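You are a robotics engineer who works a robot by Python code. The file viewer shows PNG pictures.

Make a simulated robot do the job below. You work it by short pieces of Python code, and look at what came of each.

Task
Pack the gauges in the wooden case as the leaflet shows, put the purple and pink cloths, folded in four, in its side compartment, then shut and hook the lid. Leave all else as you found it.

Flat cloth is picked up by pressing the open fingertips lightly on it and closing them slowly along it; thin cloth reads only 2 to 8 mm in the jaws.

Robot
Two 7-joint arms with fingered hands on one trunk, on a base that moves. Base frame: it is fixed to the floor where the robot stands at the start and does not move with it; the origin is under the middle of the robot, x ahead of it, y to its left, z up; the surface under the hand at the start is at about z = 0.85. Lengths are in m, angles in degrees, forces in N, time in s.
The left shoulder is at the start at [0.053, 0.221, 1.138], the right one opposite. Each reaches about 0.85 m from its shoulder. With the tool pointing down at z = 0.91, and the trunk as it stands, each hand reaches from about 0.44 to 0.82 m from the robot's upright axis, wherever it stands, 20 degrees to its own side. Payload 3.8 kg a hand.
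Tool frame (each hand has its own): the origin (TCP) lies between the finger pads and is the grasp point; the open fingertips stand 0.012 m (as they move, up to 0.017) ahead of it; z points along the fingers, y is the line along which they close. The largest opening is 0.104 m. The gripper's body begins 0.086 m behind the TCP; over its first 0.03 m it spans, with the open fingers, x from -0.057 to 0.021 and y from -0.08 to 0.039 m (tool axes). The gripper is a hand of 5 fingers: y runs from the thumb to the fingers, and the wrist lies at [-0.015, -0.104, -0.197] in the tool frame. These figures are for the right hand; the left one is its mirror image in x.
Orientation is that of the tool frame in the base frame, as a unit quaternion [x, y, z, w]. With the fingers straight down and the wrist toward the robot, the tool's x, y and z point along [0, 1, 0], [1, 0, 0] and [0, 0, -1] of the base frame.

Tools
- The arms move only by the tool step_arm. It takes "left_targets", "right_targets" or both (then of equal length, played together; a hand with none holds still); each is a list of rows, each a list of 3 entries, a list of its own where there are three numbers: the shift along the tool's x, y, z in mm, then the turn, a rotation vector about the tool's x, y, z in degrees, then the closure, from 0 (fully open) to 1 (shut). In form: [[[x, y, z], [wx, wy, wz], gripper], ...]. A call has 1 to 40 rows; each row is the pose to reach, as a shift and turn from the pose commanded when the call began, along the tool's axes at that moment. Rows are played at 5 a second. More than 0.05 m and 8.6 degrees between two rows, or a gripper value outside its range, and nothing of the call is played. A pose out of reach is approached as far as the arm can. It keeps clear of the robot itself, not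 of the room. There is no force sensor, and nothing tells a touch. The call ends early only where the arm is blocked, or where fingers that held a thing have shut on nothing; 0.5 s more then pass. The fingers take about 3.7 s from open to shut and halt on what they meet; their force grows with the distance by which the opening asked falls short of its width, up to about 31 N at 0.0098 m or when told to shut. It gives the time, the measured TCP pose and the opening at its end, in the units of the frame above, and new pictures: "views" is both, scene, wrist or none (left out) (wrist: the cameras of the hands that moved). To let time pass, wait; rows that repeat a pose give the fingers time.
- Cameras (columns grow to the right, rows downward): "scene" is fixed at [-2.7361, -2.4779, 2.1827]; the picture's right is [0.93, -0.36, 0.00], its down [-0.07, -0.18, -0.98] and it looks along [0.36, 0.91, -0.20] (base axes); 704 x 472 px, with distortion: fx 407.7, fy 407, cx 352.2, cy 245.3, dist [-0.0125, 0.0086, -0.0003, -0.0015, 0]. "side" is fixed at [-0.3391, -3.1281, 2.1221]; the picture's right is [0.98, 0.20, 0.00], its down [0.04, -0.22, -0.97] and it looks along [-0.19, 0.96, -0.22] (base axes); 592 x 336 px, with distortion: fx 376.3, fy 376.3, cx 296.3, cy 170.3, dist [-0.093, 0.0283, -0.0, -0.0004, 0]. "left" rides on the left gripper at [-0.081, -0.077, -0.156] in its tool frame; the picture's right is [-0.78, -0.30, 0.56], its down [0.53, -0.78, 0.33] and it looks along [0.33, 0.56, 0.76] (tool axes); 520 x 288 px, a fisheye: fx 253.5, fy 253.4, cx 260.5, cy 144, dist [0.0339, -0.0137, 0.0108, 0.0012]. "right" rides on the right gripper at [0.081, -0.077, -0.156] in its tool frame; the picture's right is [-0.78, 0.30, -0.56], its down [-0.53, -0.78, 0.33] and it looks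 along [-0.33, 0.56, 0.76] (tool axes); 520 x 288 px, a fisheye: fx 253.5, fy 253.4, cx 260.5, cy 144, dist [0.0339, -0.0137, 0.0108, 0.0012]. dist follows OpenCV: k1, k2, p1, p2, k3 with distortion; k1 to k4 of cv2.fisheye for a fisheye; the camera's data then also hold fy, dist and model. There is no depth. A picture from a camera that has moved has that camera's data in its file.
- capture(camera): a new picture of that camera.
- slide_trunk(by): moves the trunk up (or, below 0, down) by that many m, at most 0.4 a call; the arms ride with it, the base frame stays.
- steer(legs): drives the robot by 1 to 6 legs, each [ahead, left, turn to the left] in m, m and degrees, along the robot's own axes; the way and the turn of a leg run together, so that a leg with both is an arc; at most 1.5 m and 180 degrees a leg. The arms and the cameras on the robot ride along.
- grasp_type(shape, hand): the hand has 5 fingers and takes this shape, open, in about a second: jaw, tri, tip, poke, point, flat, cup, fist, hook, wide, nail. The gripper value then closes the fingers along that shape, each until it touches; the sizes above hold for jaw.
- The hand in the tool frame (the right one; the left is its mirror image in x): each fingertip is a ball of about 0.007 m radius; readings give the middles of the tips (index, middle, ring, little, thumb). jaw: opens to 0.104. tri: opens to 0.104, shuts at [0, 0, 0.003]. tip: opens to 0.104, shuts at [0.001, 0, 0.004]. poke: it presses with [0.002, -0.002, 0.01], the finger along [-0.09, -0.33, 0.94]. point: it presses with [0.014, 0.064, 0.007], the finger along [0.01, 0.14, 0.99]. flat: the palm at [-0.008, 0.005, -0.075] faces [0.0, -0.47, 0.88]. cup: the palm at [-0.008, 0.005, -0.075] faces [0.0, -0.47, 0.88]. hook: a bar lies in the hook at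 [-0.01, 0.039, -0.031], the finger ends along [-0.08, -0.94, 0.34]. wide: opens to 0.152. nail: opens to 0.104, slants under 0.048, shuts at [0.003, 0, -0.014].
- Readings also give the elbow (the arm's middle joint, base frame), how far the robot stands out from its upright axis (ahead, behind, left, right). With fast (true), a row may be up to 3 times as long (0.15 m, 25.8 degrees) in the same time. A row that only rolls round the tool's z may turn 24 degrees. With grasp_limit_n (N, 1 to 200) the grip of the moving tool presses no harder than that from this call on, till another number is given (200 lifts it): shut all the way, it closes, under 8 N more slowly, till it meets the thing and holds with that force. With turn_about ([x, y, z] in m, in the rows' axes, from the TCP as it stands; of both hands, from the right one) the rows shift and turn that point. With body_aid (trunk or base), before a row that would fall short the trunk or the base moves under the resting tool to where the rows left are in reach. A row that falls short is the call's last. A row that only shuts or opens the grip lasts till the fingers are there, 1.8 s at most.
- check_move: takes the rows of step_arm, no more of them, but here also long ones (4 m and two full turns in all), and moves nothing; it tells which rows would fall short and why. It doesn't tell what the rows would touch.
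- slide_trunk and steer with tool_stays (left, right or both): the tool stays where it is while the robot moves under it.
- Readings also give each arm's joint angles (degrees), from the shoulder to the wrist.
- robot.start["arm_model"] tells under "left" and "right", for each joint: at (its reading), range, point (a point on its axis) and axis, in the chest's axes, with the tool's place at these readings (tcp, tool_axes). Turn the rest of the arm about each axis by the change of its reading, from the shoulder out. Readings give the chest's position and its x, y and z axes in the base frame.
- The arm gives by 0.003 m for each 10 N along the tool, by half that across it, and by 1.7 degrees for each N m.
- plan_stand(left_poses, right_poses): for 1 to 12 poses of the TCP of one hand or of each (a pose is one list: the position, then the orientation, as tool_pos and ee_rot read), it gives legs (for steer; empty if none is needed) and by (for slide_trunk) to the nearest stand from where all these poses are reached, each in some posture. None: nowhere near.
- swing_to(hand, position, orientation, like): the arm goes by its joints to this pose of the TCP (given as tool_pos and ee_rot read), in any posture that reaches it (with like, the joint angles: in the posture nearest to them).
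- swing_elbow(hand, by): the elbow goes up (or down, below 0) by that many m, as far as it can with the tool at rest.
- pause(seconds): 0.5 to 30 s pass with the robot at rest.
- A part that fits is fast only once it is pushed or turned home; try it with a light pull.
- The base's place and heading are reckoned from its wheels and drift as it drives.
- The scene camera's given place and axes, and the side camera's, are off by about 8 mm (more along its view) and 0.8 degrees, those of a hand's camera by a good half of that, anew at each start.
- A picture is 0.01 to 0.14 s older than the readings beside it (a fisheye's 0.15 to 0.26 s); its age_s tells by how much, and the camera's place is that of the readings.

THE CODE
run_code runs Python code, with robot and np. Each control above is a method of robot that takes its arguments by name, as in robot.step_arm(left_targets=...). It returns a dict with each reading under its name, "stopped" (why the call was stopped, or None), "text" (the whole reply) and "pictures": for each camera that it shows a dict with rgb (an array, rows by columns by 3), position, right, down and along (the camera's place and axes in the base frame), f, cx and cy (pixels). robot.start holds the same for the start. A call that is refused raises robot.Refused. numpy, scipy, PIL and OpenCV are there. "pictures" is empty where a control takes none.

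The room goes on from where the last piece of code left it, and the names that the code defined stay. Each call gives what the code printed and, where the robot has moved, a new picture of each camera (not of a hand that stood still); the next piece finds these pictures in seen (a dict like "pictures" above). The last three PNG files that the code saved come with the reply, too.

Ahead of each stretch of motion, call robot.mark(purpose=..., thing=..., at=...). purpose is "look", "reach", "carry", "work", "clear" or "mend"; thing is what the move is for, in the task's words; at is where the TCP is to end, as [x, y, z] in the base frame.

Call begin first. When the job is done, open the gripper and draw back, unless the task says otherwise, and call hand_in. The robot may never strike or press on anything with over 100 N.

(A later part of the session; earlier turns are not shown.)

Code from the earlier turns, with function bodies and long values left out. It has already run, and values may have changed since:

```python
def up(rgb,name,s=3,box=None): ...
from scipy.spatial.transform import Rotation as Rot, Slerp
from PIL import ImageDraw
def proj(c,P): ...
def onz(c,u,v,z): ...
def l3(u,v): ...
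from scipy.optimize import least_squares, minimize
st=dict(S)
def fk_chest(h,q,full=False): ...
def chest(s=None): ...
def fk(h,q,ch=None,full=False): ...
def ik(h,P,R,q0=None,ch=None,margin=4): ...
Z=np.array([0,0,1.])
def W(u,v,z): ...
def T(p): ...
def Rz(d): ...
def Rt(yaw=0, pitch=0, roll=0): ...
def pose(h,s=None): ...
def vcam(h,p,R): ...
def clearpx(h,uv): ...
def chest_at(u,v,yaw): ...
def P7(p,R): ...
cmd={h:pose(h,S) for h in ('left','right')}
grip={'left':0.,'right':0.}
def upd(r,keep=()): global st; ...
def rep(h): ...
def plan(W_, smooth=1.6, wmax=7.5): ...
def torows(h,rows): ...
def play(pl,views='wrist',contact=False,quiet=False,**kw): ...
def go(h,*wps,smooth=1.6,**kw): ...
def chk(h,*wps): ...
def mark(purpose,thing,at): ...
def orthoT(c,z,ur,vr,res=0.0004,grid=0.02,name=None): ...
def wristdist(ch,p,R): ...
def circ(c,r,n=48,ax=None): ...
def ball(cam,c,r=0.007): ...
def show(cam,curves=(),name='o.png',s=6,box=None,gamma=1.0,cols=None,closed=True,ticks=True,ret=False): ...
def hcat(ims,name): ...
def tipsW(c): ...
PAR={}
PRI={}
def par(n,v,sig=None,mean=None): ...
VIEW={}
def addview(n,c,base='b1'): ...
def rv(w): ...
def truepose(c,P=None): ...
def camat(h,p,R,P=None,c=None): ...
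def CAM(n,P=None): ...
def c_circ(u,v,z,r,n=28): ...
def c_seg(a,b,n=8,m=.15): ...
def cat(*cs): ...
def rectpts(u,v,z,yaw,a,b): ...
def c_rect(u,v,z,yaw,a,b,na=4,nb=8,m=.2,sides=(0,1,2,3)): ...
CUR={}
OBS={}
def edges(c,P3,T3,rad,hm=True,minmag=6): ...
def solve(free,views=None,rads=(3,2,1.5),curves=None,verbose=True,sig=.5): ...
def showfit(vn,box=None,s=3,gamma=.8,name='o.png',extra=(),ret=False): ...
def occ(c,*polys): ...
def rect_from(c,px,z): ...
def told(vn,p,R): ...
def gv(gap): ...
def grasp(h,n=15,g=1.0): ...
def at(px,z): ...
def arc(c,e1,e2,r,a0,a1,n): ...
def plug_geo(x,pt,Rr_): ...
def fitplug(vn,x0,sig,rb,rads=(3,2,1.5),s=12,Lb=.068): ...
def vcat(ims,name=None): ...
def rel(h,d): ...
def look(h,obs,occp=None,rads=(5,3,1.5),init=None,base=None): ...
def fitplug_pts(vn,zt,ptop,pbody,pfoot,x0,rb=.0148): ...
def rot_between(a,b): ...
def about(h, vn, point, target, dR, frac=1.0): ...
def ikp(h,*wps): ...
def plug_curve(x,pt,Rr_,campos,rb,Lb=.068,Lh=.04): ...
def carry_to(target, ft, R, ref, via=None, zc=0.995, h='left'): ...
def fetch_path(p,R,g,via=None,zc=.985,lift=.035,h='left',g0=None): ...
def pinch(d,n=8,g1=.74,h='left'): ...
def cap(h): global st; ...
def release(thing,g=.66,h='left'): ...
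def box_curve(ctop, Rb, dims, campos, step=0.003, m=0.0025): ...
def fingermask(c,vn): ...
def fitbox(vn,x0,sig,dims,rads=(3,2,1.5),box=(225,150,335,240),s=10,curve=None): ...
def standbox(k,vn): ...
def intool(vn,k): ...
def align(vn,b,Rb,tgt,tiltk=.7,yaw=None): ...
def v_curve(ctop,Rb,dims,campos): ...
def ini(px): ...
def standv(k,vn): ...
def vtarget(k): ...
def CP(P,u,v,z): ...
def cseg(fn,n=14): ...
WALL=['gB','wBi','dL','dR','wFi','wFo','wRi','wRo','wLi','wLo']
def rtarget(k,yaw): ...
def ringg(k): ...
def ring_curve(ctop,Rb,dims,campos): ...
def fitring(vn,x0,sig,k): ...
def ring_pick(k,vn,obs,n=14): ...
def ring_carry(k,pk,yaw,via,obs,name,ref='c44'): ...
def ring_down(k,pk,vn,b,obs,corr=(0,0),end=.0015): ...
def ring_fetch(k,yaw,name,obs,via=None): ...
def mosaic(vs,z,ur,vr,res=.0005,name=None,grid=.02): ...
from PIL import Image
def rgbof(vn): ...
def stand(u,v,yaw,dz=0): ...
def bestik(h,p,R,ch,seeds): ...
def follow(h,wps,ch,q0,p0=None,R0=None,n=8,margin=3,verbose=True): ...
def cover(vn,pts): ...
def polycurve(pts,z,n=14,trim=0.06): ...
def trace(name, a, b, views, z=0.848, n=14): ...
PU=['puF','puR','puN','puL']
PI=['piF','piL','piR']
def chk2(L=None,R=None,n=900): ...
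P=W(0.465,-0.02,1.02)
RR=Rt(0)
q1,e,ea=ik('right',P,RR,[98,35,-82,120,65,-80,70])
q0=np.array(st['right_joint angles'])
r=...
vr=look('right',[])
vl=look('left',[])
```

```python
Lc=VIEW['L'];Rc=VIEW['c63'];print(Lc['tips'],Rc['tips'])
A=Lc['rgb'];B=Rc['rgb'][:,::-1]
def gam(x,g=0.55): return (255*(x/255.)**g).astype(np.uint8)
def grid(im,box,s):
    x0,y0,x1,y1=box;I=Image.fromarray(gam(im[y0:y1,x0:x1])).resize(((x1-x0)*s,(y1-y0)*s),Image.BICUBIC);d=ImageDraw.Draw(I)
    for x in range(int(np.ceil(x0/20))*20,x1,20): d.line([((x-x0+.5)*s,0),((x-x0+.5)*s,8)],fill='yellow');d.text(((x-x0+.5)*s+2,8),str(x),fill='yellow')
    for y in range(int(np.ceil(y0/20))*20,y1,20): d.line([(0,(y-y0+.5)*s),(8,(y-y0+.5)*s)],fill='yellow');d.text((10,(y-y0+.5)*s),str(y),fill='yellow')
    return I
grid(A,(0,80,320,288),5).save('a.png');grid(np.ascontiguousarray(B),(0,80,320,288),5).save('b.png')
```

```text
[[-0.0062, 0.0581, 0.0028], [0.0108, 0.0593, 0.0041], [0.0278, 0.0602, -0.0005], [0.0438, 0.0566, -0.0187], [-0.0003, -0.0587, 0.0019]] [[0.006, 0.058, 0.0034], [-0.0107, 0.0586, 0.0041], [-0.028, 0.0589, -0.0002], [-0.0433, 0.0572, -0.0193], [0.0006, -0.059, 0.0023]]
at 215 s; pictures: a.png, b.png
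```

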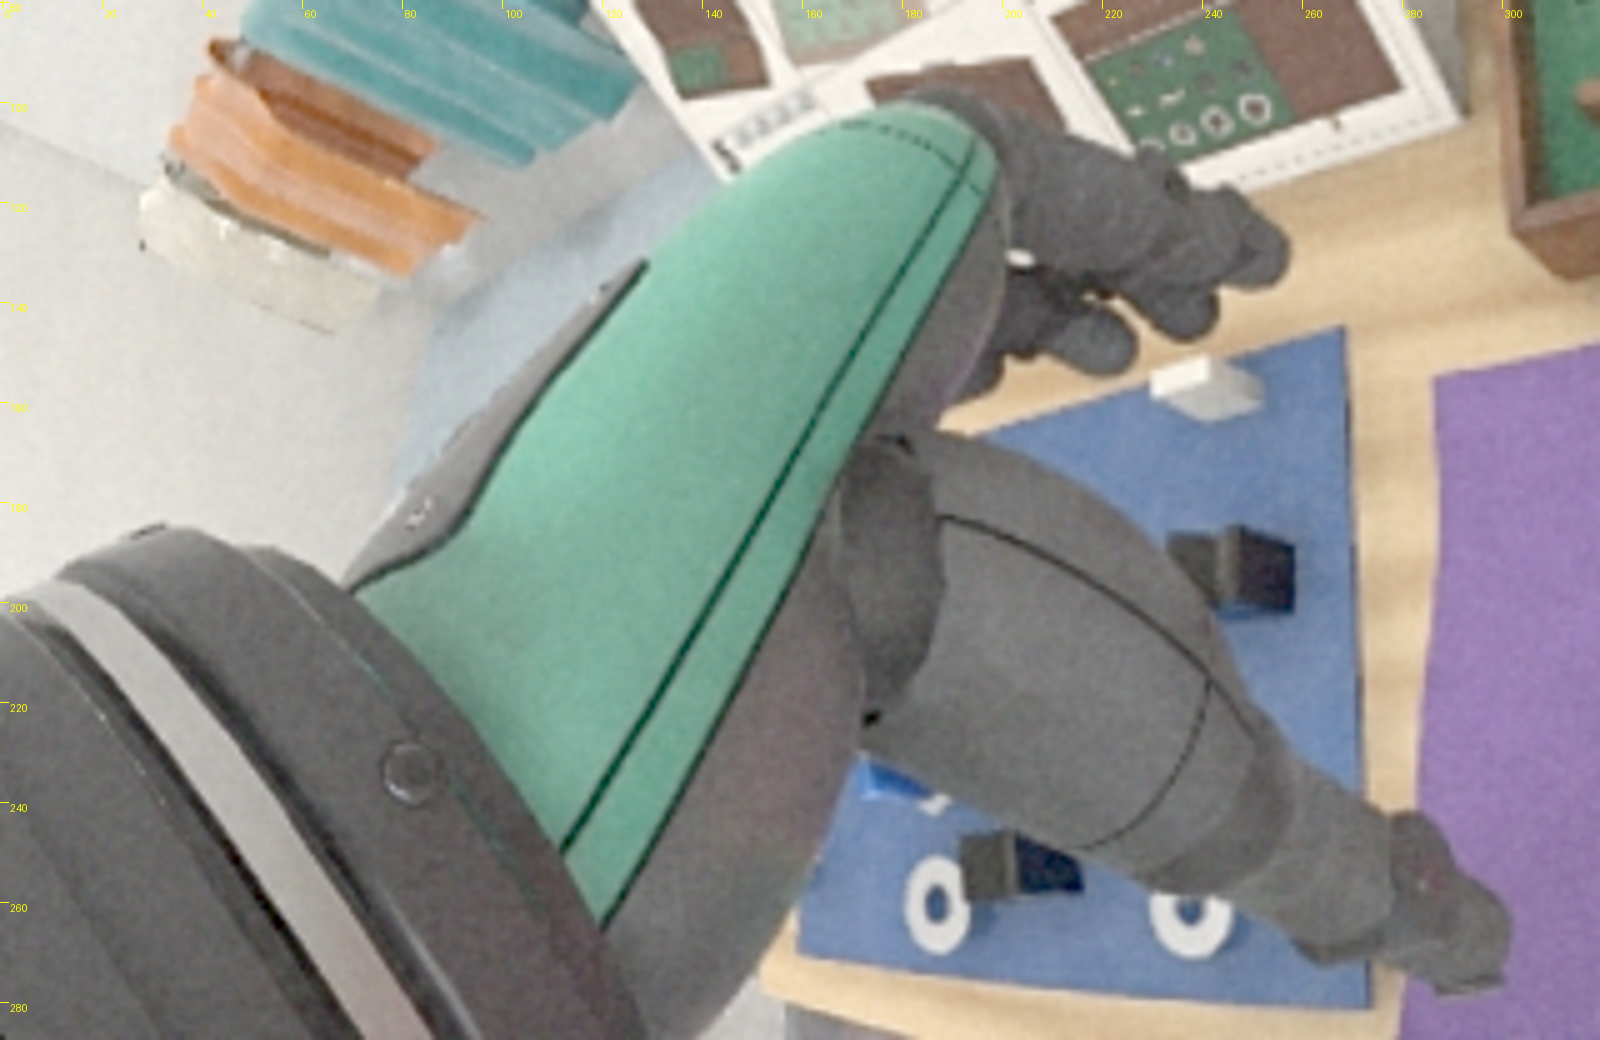

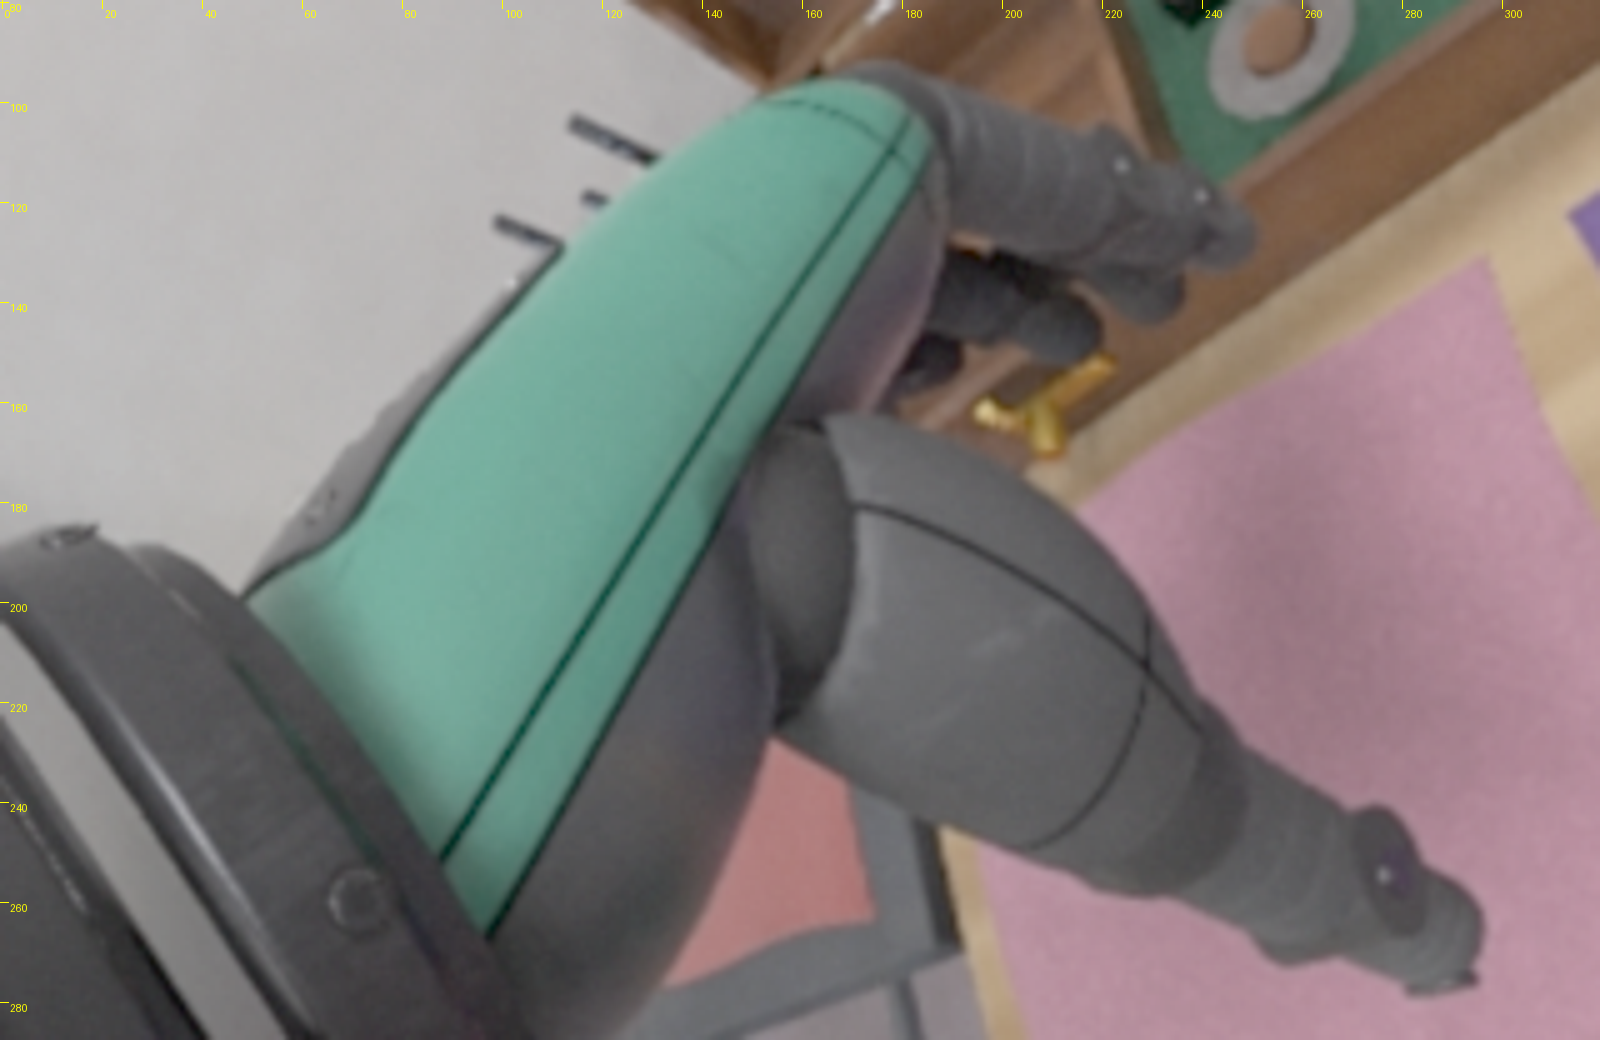

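```python
F=[((1252,253),(1220,233),0),((1183,305),(1148,288),1),((1102,340),(1066,328),2),((1467,930),(1440,927),4),
   ((962,170),(893,153),.155),((1210,680),(1146,664),.125),((937,516),(855,505),.10),((648,260),(562,245),.11),((350,592),(243,598),.085),((563,852),(441,860),.075)]
px=lambda a:np.array([a[0]/5-.5,a[1]/5-.5+80])
cl=camat('left',np.zeros(3),np.eye(3))
def rayof(c,u,v):
    p=onz(c,u,v,c['position'][2]+1.0);d=p-c['position'];return d/np.linalg.norm(d)
for a,b,k in F[:4]: print('left check',(proj(cl,np.array(Lc['tips'][k]))-px(a)).round(1))
rays=[rayof(cl,*px(a)) for a,b,k in F]
def res(x):
    P=dict(PAR);P['mright']=x[:6];cr=camat('right',np.zeros(3),np.eye(3),P);o=[]
    for i,(a,b,k) in enumerate(F):
        if isinstance(k,int): d=np.linalg.norm(np.array(Lc['tips'][k])-cl['position']);dd=(np.array(Rc['tips'][k])-np.array(Lc['tips'][k])*[-1,1,1])*0.5
        else: d=k*(1+x[6+i-4]);dd=0
        X=(cl['position']+rays[i]*d)*[-1,1,1]+dd;q=px(b);q[0]=519-q[0]
        o+=list((proj(cr,X)-q)/0.5)
    return np.r_[o,x[:3]/.004,x[3:6]/.008,x[6:]/.1]
s=least_squares(res,np.zeros(12),x_scale=[.001]*6+[.1]*6);print(s.x.round(4),np.abs(s.fun[:20]).max(),PAR['mright'])
PAR['mright']=s.x[:6];PRI['mright']=(s.x[:6].copy(),np.array([.0007]*3+[.003]*3))
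PAR['vc63']=np.zeros(6);PRI['vc63']=(np.zeros(6),np.array([.004]*3+[.006]*3))
OBS['c63']=PU+['piL'];solve(['vc63'],['c63'],rads=(10,6,3))
OBS['c63']=WALL+PU+['piL','mat'];solve(['vc63','mright'],['c63'],rads=(3,2,1.5));print(PAR['mright'].round(4))
showfit('c63',s=3,name='f.png')
def terr(vn): return (T(truepose(VIEW[vn])[0])-T(VIEW[vn]['pose'][0]))
print('true-told',terr('c63').round(4))
```

```text
left check [0.  0.3]
left check [ 0.1 -0.2]
left check [-0.6  0.2]
left check [-3.3 -1.3]
[ 0.0024 -0.0021  0.0061  0.0074 -0.0083  0.0155 -0.1193 -0.0837  0.0251  0.0155  0.0269 -0.0185] 3.425051717849783 [-0.0021 -0.0061 -0.004   0.0034 -0.001   0.0056]
c63 59 mad px 0.3 pose err mm/deg [-1.4 -3.  -2.6] [-0.09  0.14 -0.99]
c63 137 mad px 0.22 pose err mm/deg [-0.2 -4.  -3.5] [ 0.28  0.18 -0.92]
[ 0.0023 -0.0021  0.0062  0.0105 -0.0084  0.0124]
true-told [-0.0017 -0.0034 -0.0035]
at 215 s; pictures: f.png
```

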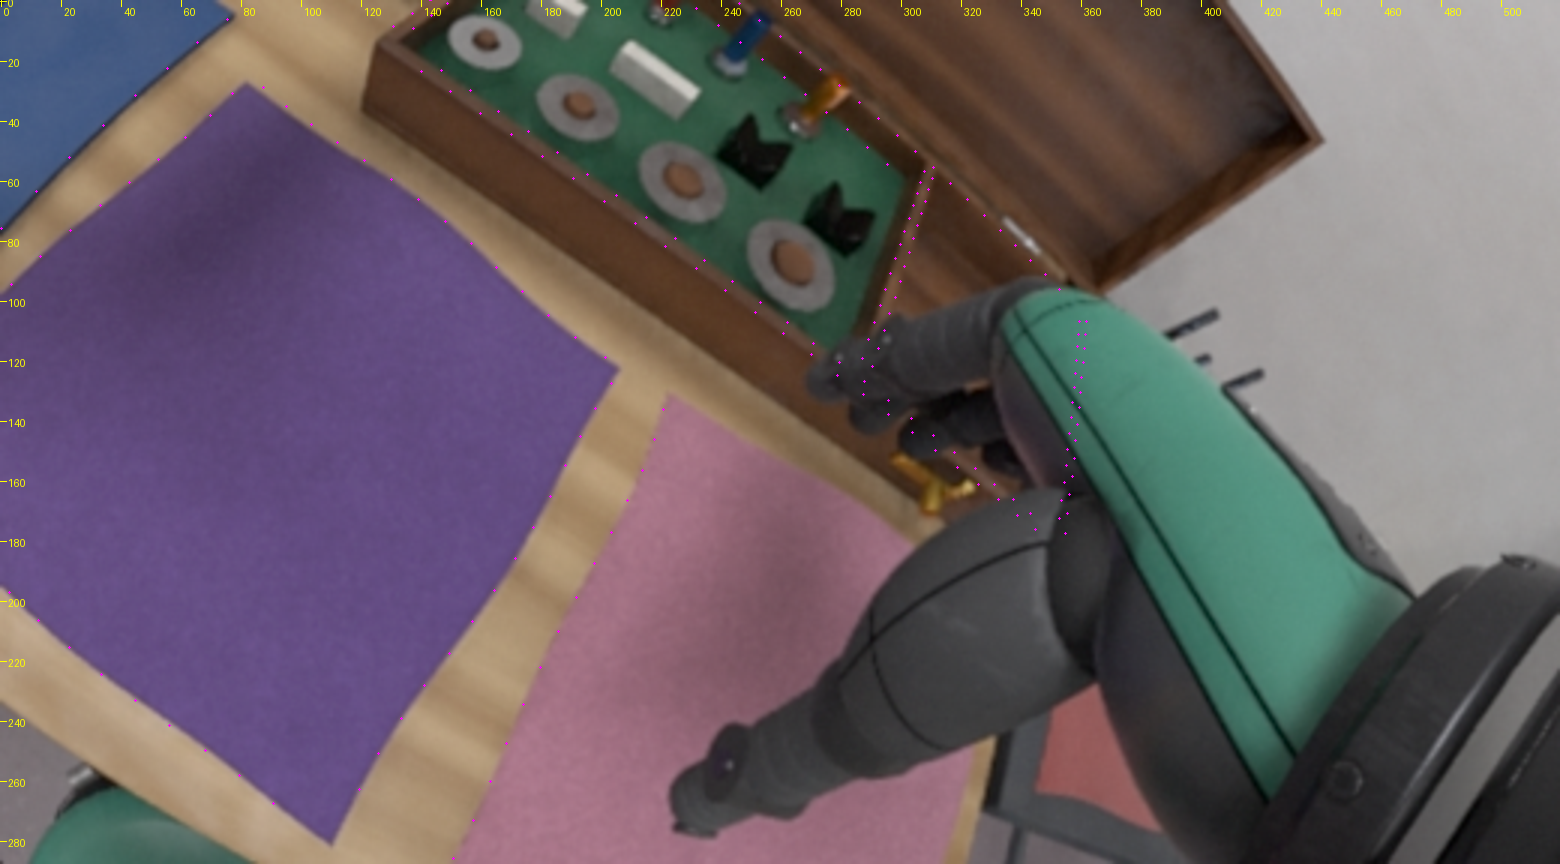

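```python
EL=T(np.zeros(3))+np.array([-0.0018,0.0006,0.0]);ER=terr('c63')
def WL(u,v,z): return W(*(np.array([u,v,z])-EL))
def WR(u,v,z): return W(*(np.array([u,v,z])-ER))
RL,RR=Rt(-8),Rt(0.5)
g=gv(0.046)
pl=plan({'left':[(WL(.4805,.239,.92),RL,g*.8,.035),(WL(.4805,.239,.875),RL,g,.02)],'right':[(WR(.4645,.037,.92),RR,g*.8,.035),(WR(.4645,.037,.875),RR,g,.02)]})
r=robot.check_move(left_targets=torows('left',pl['left']),right_targets=torows('right',pl['right']));print(r['text'][:200])
if 'every row' in r['text']:
    mark('reach','purple cloth',WL(.4805,.239,.858))
    r=play(pl,contact=True,views=None)
    vl=look('left',PU+['mat','wFo','wFi']);vr=look('right',[]);PAR['v'+vr]=PAR['vc63'].copy();PRI['v'+vr]=(PAR['vc63'].copy(),np.array([.002]*3+[.004]*3));OBS[vr]=PU+['piL','wFo','wFi'];solve(['v'+vr],[vr],rads=(5,3,1.5))
    print(terr(vl).round(4),terr(vr).round(4));print(st['left_fingertips'],st['right_fingertips'])
    showfit(vl,s=2,name='f.png');showfit(vr,s=2,name='g.png')
```

```text
every row is in reach
left fingertips at the last pose, as now bent (base frame): [[0.583, 0.018, 0.872], [0.593, 0.032, 0.871], [0.601, 0.046, 0.875], [0.607, 0.061, 0.894], [0.484, 0.079, 0.873]]
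ri
left T [0.4826 0.2396 0.8753] yaw,pitch,roll [-8.2  0.   0.3] gap 0.0464 q [79.5, 76.2, -82.6, 125.5, 51.8, -57.7, 51.0] t 219.6
   err mm [0.3 1.2 0.3] rows 8
right T [0.4664 0.0406 0.8786] yaw,pitch,roll [0.2 0.2 0.1] gap 0.0466 q [94.4, 21.4, -97.3, 111.5, 45.8, -84.8, 94.6] t 219.6
   err mm [0.2 0.2 0.1] rows 8
c65 24 mad px 0.41 pose err mm/deg [ 2.7  0.2 -1.5] [ 0.08 -0.05 -0.01]
c66 40 mad px 0.32 pose err mm/deg [ 0.9 -5.7 -5.4] [ 0.36  0.17 -1.01]
[ 0.0009  0.0008 -0.0015] [-0.0007 -0.0051 -0.0054]
[[-0.0059, 0.0302, 0.0041], [0.0106, 0.0312, 0.0041], [0.0269, 0.0312, -0.0009], [0.0422, 0.0327, -0.0122], [-0.0001, -0.0317, 0.0026]] [[0.0062, 0.0292, 0.0038], [-0.0108, 0.0309, 0.0039], [-0.0274, 0.0301, -0.0006], [-0.0413, 0.0335, -0.0124], [-0.0004, -0.0317, 0.0023]]
at 220 s; pictures: scene, right, left, side, f.png, g.png
```

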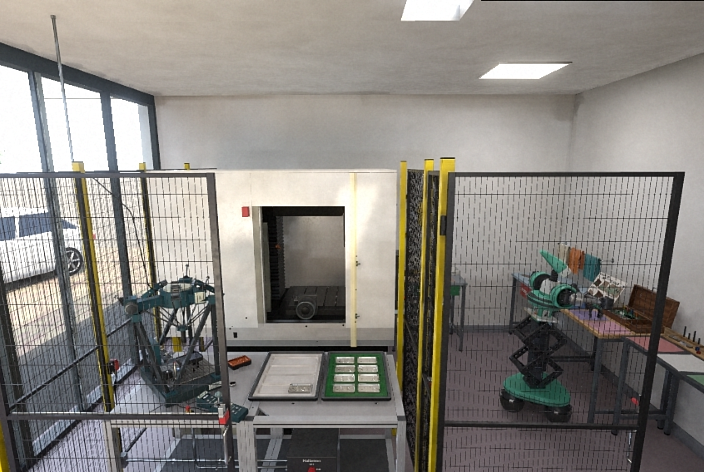

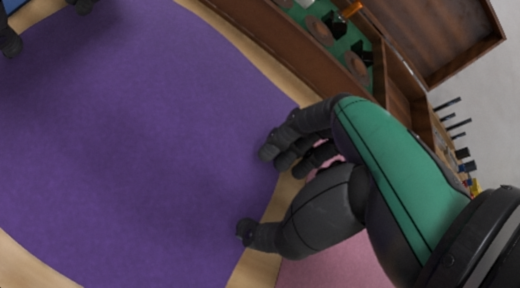

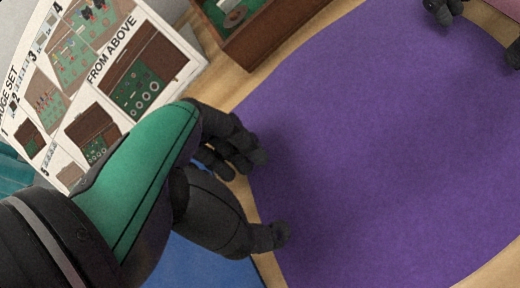

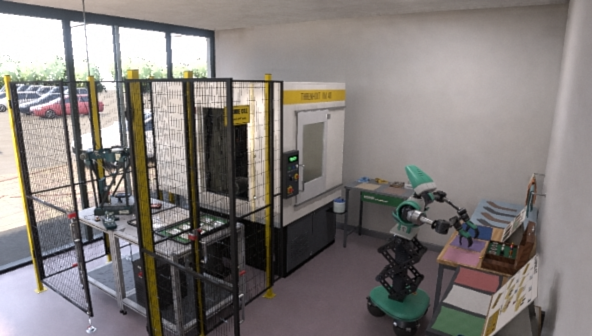

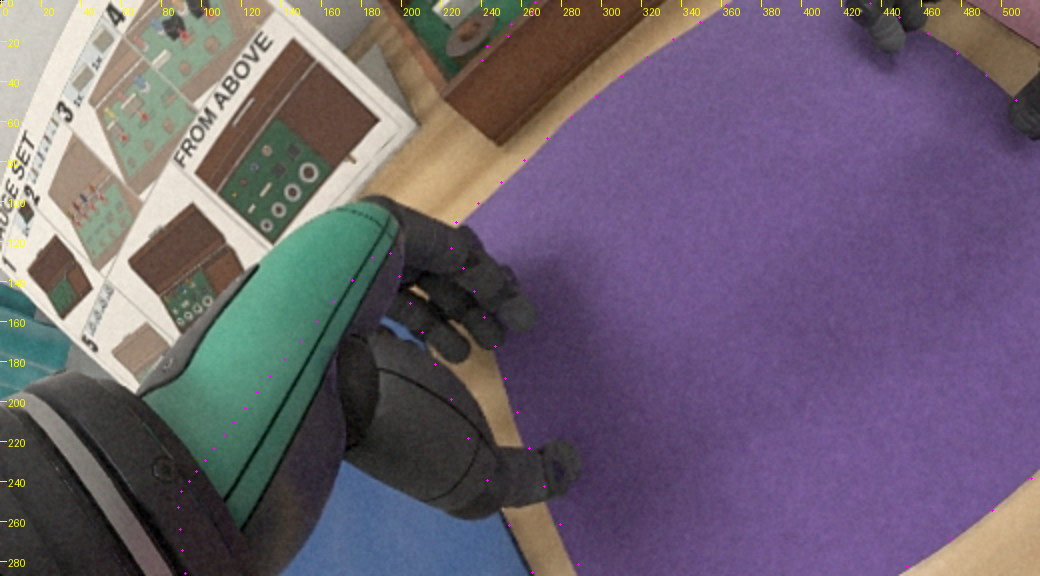

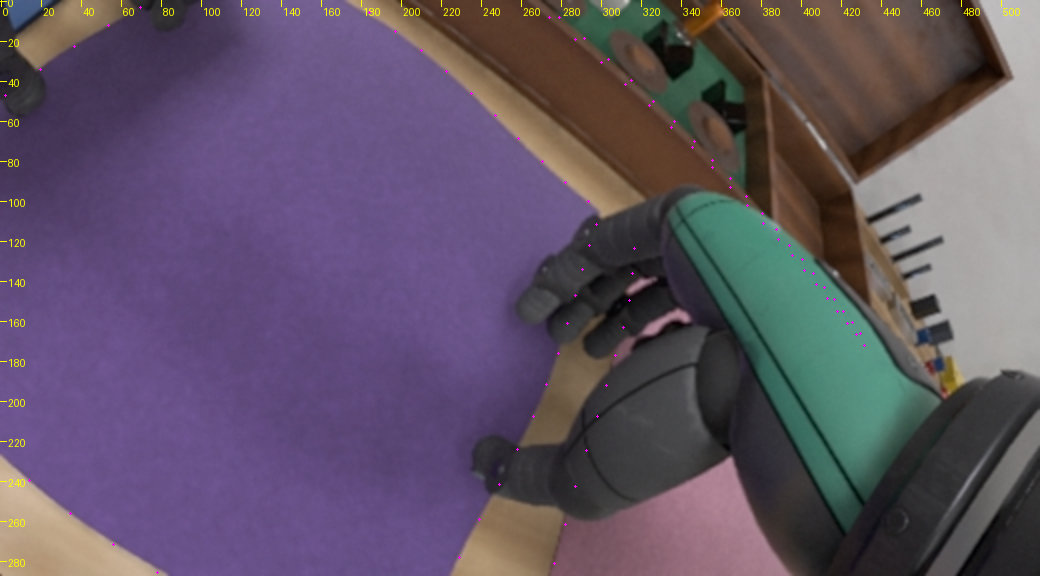

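```python
EL=np.array([0.0003,0.0008,-0.001]);ER=np.array([-0.001,-0.0048,-0.005])
RL,RR=Rt(-7.5,0.8),Rt(0.5,0.8)
zc=0.8575
pl=plan({'left':[(WL(.481,.238,zc),RL,None,.007)],'right':[(WR(.465,.038,zc),RR,None,.007)]})
r=play(pl,contact=True,views='wrist')
print(st['left_fingertips'],st['right_fingertips'])
```

```text
left T [0.4809 0.2382 0.8599] yaw,pitch,roll [-7.7  1.  -0.2] gap 0.0466 q [77.3, 76.4, -83.5, 125.7, 47.7, -55.4, 53.8] t 220.9
   err mm [0.2 1.  1.4] rows 4
right T [0.4656 0.0429 0.8638] yaw,pitch,roll [0.2 0.7 0.1] gap 0.0466 q [92.8, 20.7, -98.6, 110.7, 43.4, -84.0, 95.6] t 220.9
   err mm [-0.4  0.1  1.3] rows 4
[[-0.0059, 0.0302, 0.0041], [0.0106, 0.0312, 0.0041], [0.0269, 0.0312, -0.0009], [0.0422, 0.0327, -0.0122], [-0.0001, -0.0317, 0.0026]] [[0.0062, 0.0292, 0.0038], [-0.0108, 0.0309, 0.0039], [-0.0274, 0.0301, -0.0006], [-0.0413, 0.0335, -0.0124], [-0.0001, -0.0313, 0.0033]]
at 221 s; pictures: scene, right, left, side
```

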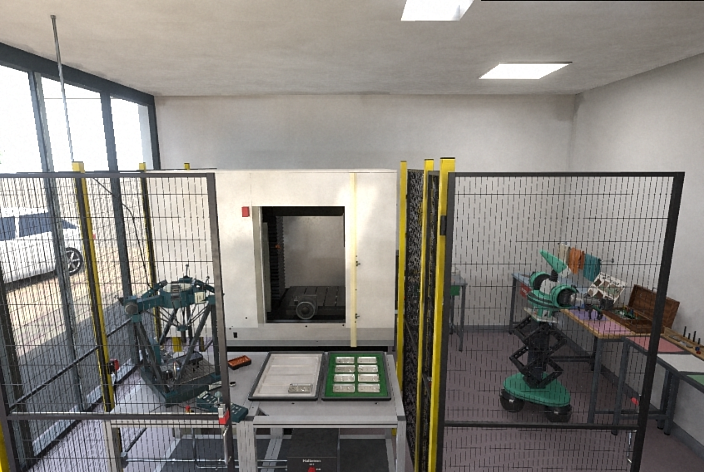

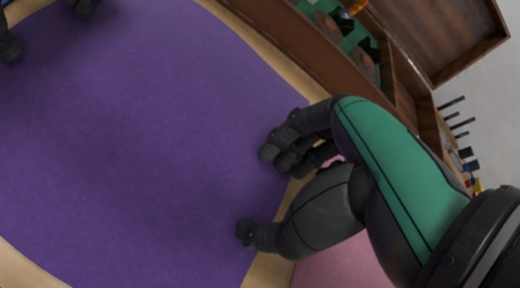

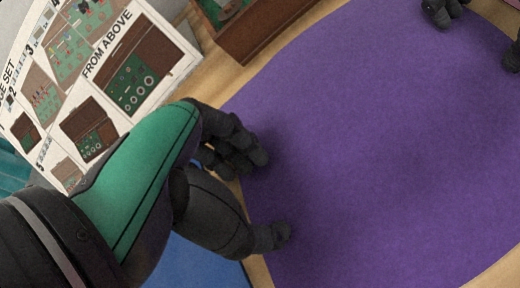

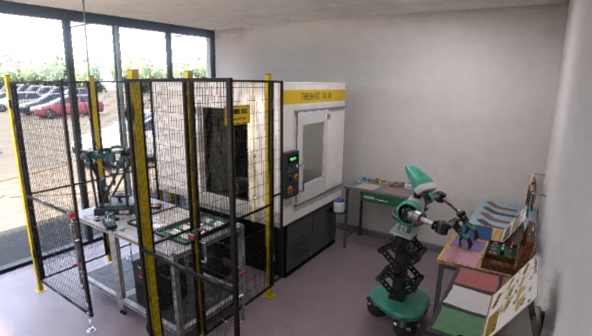

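```python
mark('work','purple cloth',cmd['left'][0])
def closing(hs,g1=1.0,n=10,dz=-0.0007):
    return {h:[(cmd[h][0]+Z*dz,cmd[h][1],float(x)) for x in np.linspace(grip[h],g1,n+1)[1:]] for h in hs}
r=play(closing(['left','right']),contact=True,views='wrist',grasp_limit_n=20)
print(st['left_fingertips'],st['right_fingertips'])
a=cap('left');b=cap('right');up(a['rgb'],'f.png',3);up(b['rgb'],'g.png',3)
```

```text
left T [0.4806 0.2381 0.8592] yaw,pitch,roll [-7.7  1.  -0.2] gap 0.005 q [77.1, 76.4, -83.5, 125.7, 47.4, -55.2, 54.0] t 225.9
   err mm [-0.1  0.9  1.4] rows 10
right T [0.4662 0.0427 0.8629] yaw,pitch,roll [0.2 0.7 0.1] gap 0.0 q [92.8, 20.7, -98.7, 110.7, 43.2, -84.0, 95.7] t 225.9
   err mm [ 0.2 -0.1  1.1] rows 10
[[-0.0081, 0.0098, 0.0036], [0.0126, 0.0102, 0.0045], [0.028, 0.0056, -0.0001], [0.0413, 0.0073, -0.0115], [-0.0009, -0.0032, 0.0011]] [[0.0078, 0.0033, 0.0043], [-0.011, 0.0002, 0.0029], [-0.0271, -0.0008, 0.0005], [-0.0424, 0.0014, -0.0117], [-0.0018, 0.0001, 0.0018]]
at 227 s; pictures: scene, right, left, side, f.png, g.png
```

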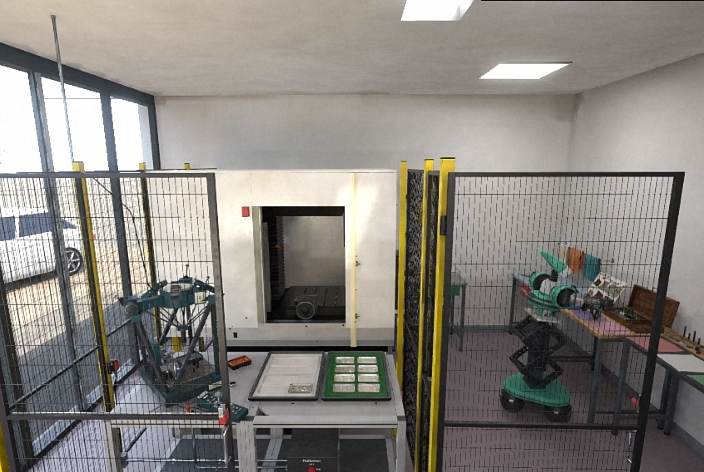

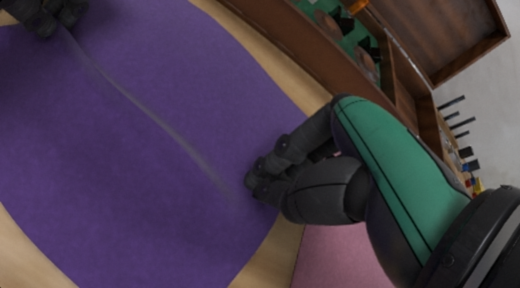

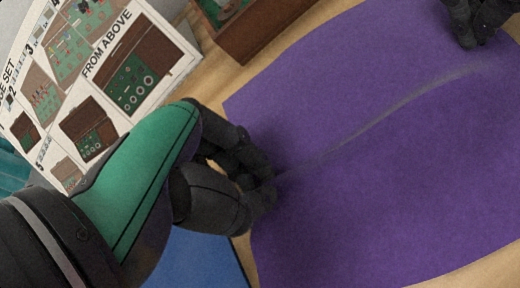

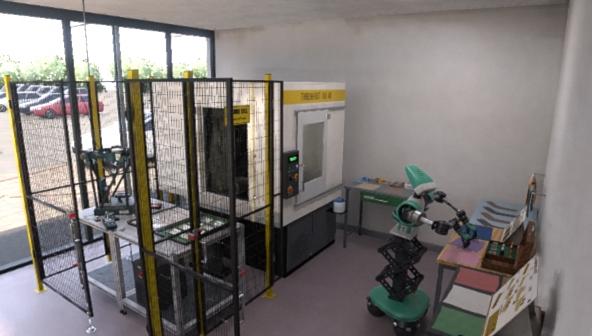

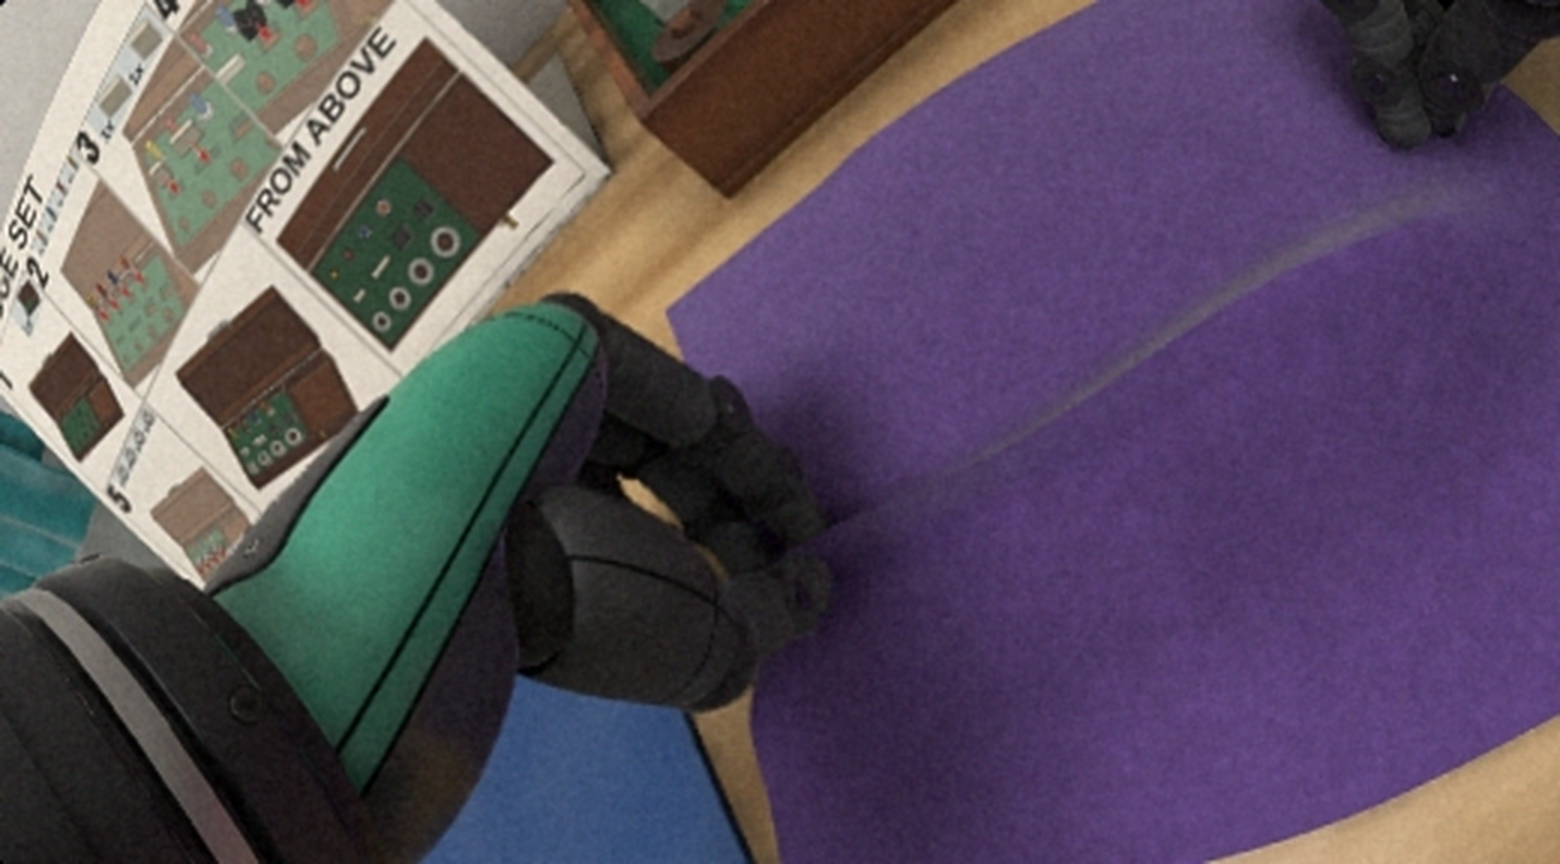

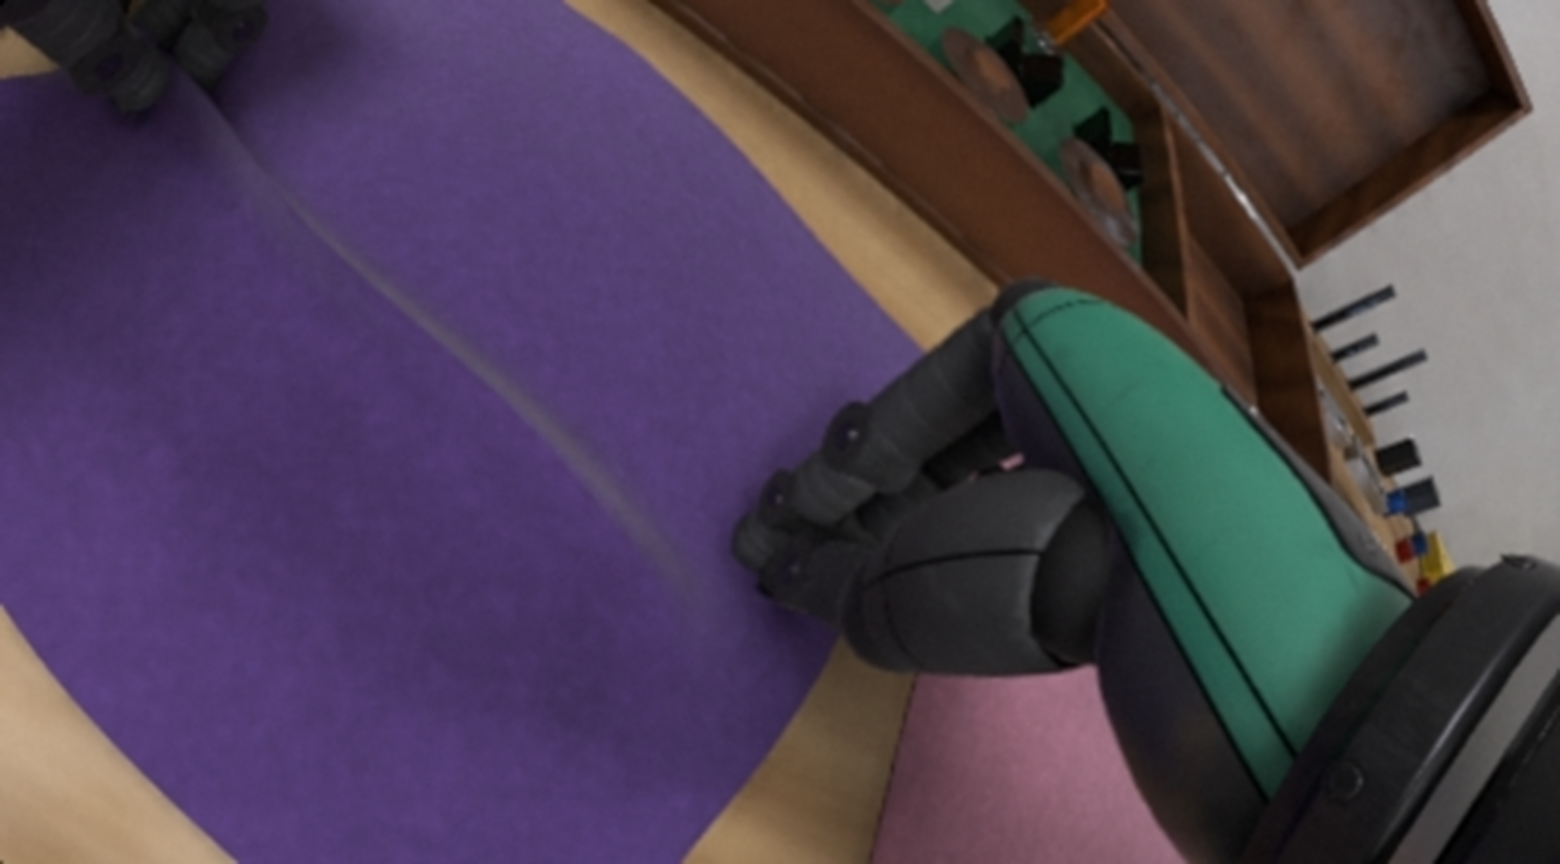

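```python
def reg(h,obs=(),like=None):
    vn=look(h,[]);e=PAR['v'+like].copy() if like else np.zeros(6)
    PAR['v'+vn]=e.copy();PRI['v'+vn]=(e.copy(),np.array([.0015]*3+[.004]*3));OBS[vn]=list(obs)
    if obs: solve(['v'+vn],[vn],rads=(4,2.5,1.5))
    return vn
vl=reg('left',[],'c65');vr=reg('right',[],'c66')
def top(views,z=0.848,ur=(0.31,0.64),vr_=(-0.04,0.30),res=0.0004,curves=()):
    ims=[]
    for v in views:
        im=orthoT(CAM(v),z,ur,vr_,res=res);d=ImageDraw.Draw(im)
        for cn in curves:
            for p in CUR[cn](PAR)[0]:
                t=T(p);x=(vr_[1]-t[1])/res;y=(ur[1]-t[0])/res;d.ellipse([x-2,y-2,x+2,y+2],fill=(255,0,0))
        ims.append(np.array(im))
    return Image.fromarray(np.hstack(ims))
top([vl,vr],curves=PU).save('f.png')
```

```text
at 230 s; pictures: f.png
```

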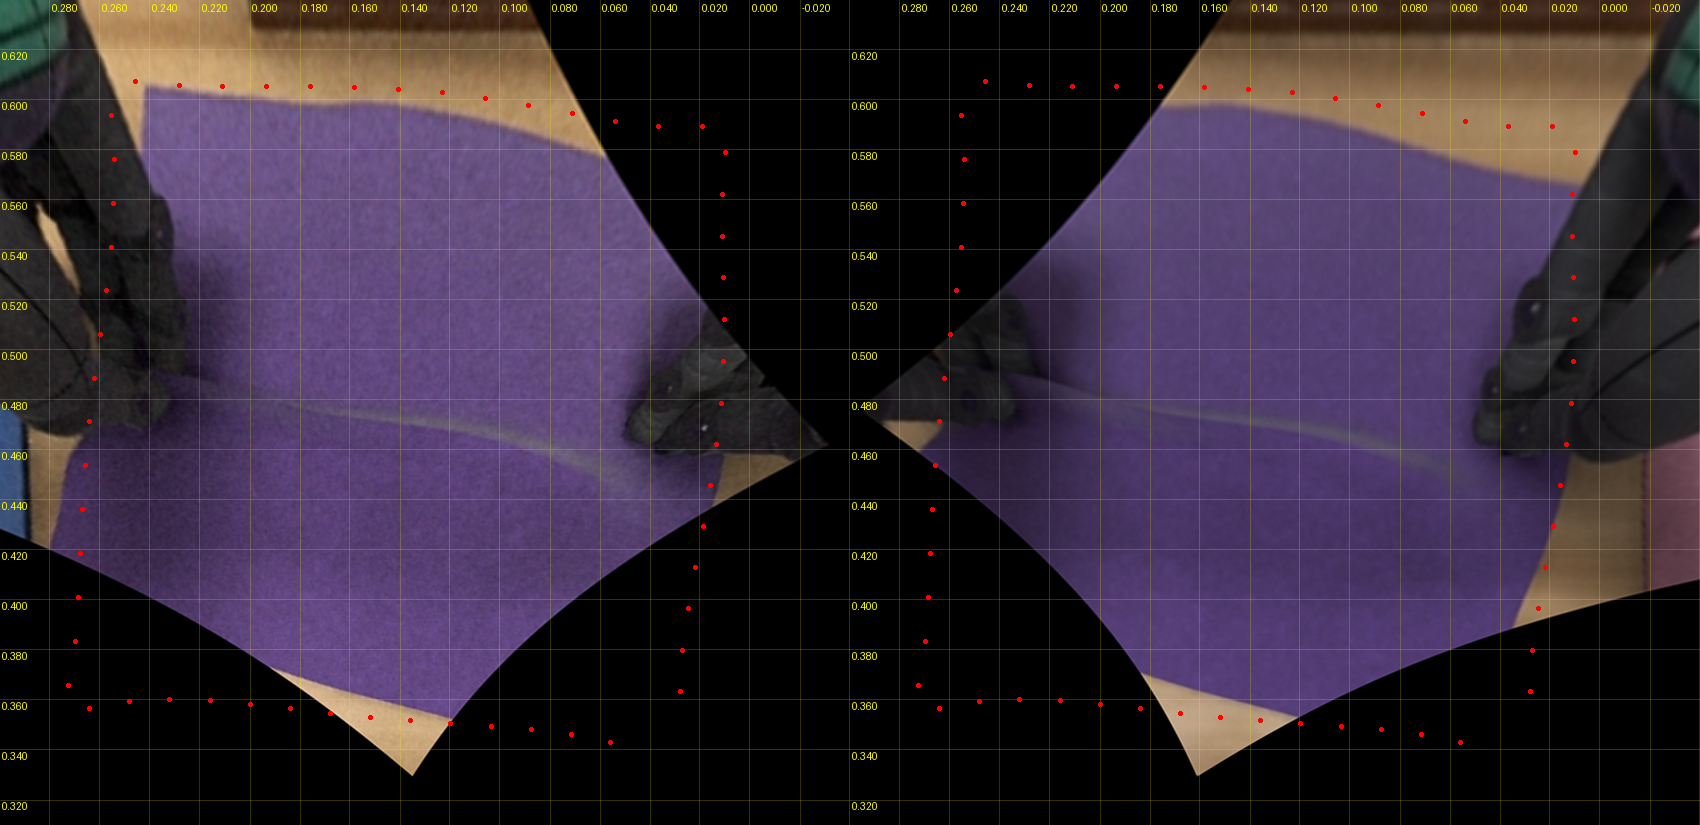

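```python
mark('mend','purple cloth',WR(.449,.038,.878))
RR=Rt(-4,1.4)
p=cmd['right'][0]
wps=[(p+Z*0.016,None,0.93,.012),(WR(.449,.036,.880),RR,gv(.046),.01)]
r=robot.check_move(right_targets=torows('right',plan({'right':wps})['right']));print(r['text'][:120])
r=go('right',*wps,contact=True,views=None)
vl=reg('left',[],'c65');vr=reg('right',[],'c66')
top([vl,vr],curves=PU).save('f.png');up(VIEW[vl]['rgb'],'g.png',3);up(VIEW[vr]['rgb'],'h.png',3);print(st['right_fingertips'])
```

```text
every row is in reach
right fingertips at the last pose, as now bent (base frame): [[0.441, -0.117, 0.882], [0.431, -0.1
right T [0.4505 0.0411 0.8853] yaw,pitch,roll [-4.2  1.4 -0.2] gap 0.0398 q [94.9, 19.6, -97.2, 113.8, 45.8, -90.7, 100.9] t 231.8
   err mm [0.5 0.3 0.3] rows 7
[[0.0059, 0.0292, 0.0028], [-0.0109, 0.0301, 0.0034], [-0.0284, 0.0295, -0.0001], [-0.043, 0.0327, -0.0115], [0.0005, -0.0303, 0.0032]]
at 232 s; pictures: scene, right, side, f.png, g.png, h.png
```

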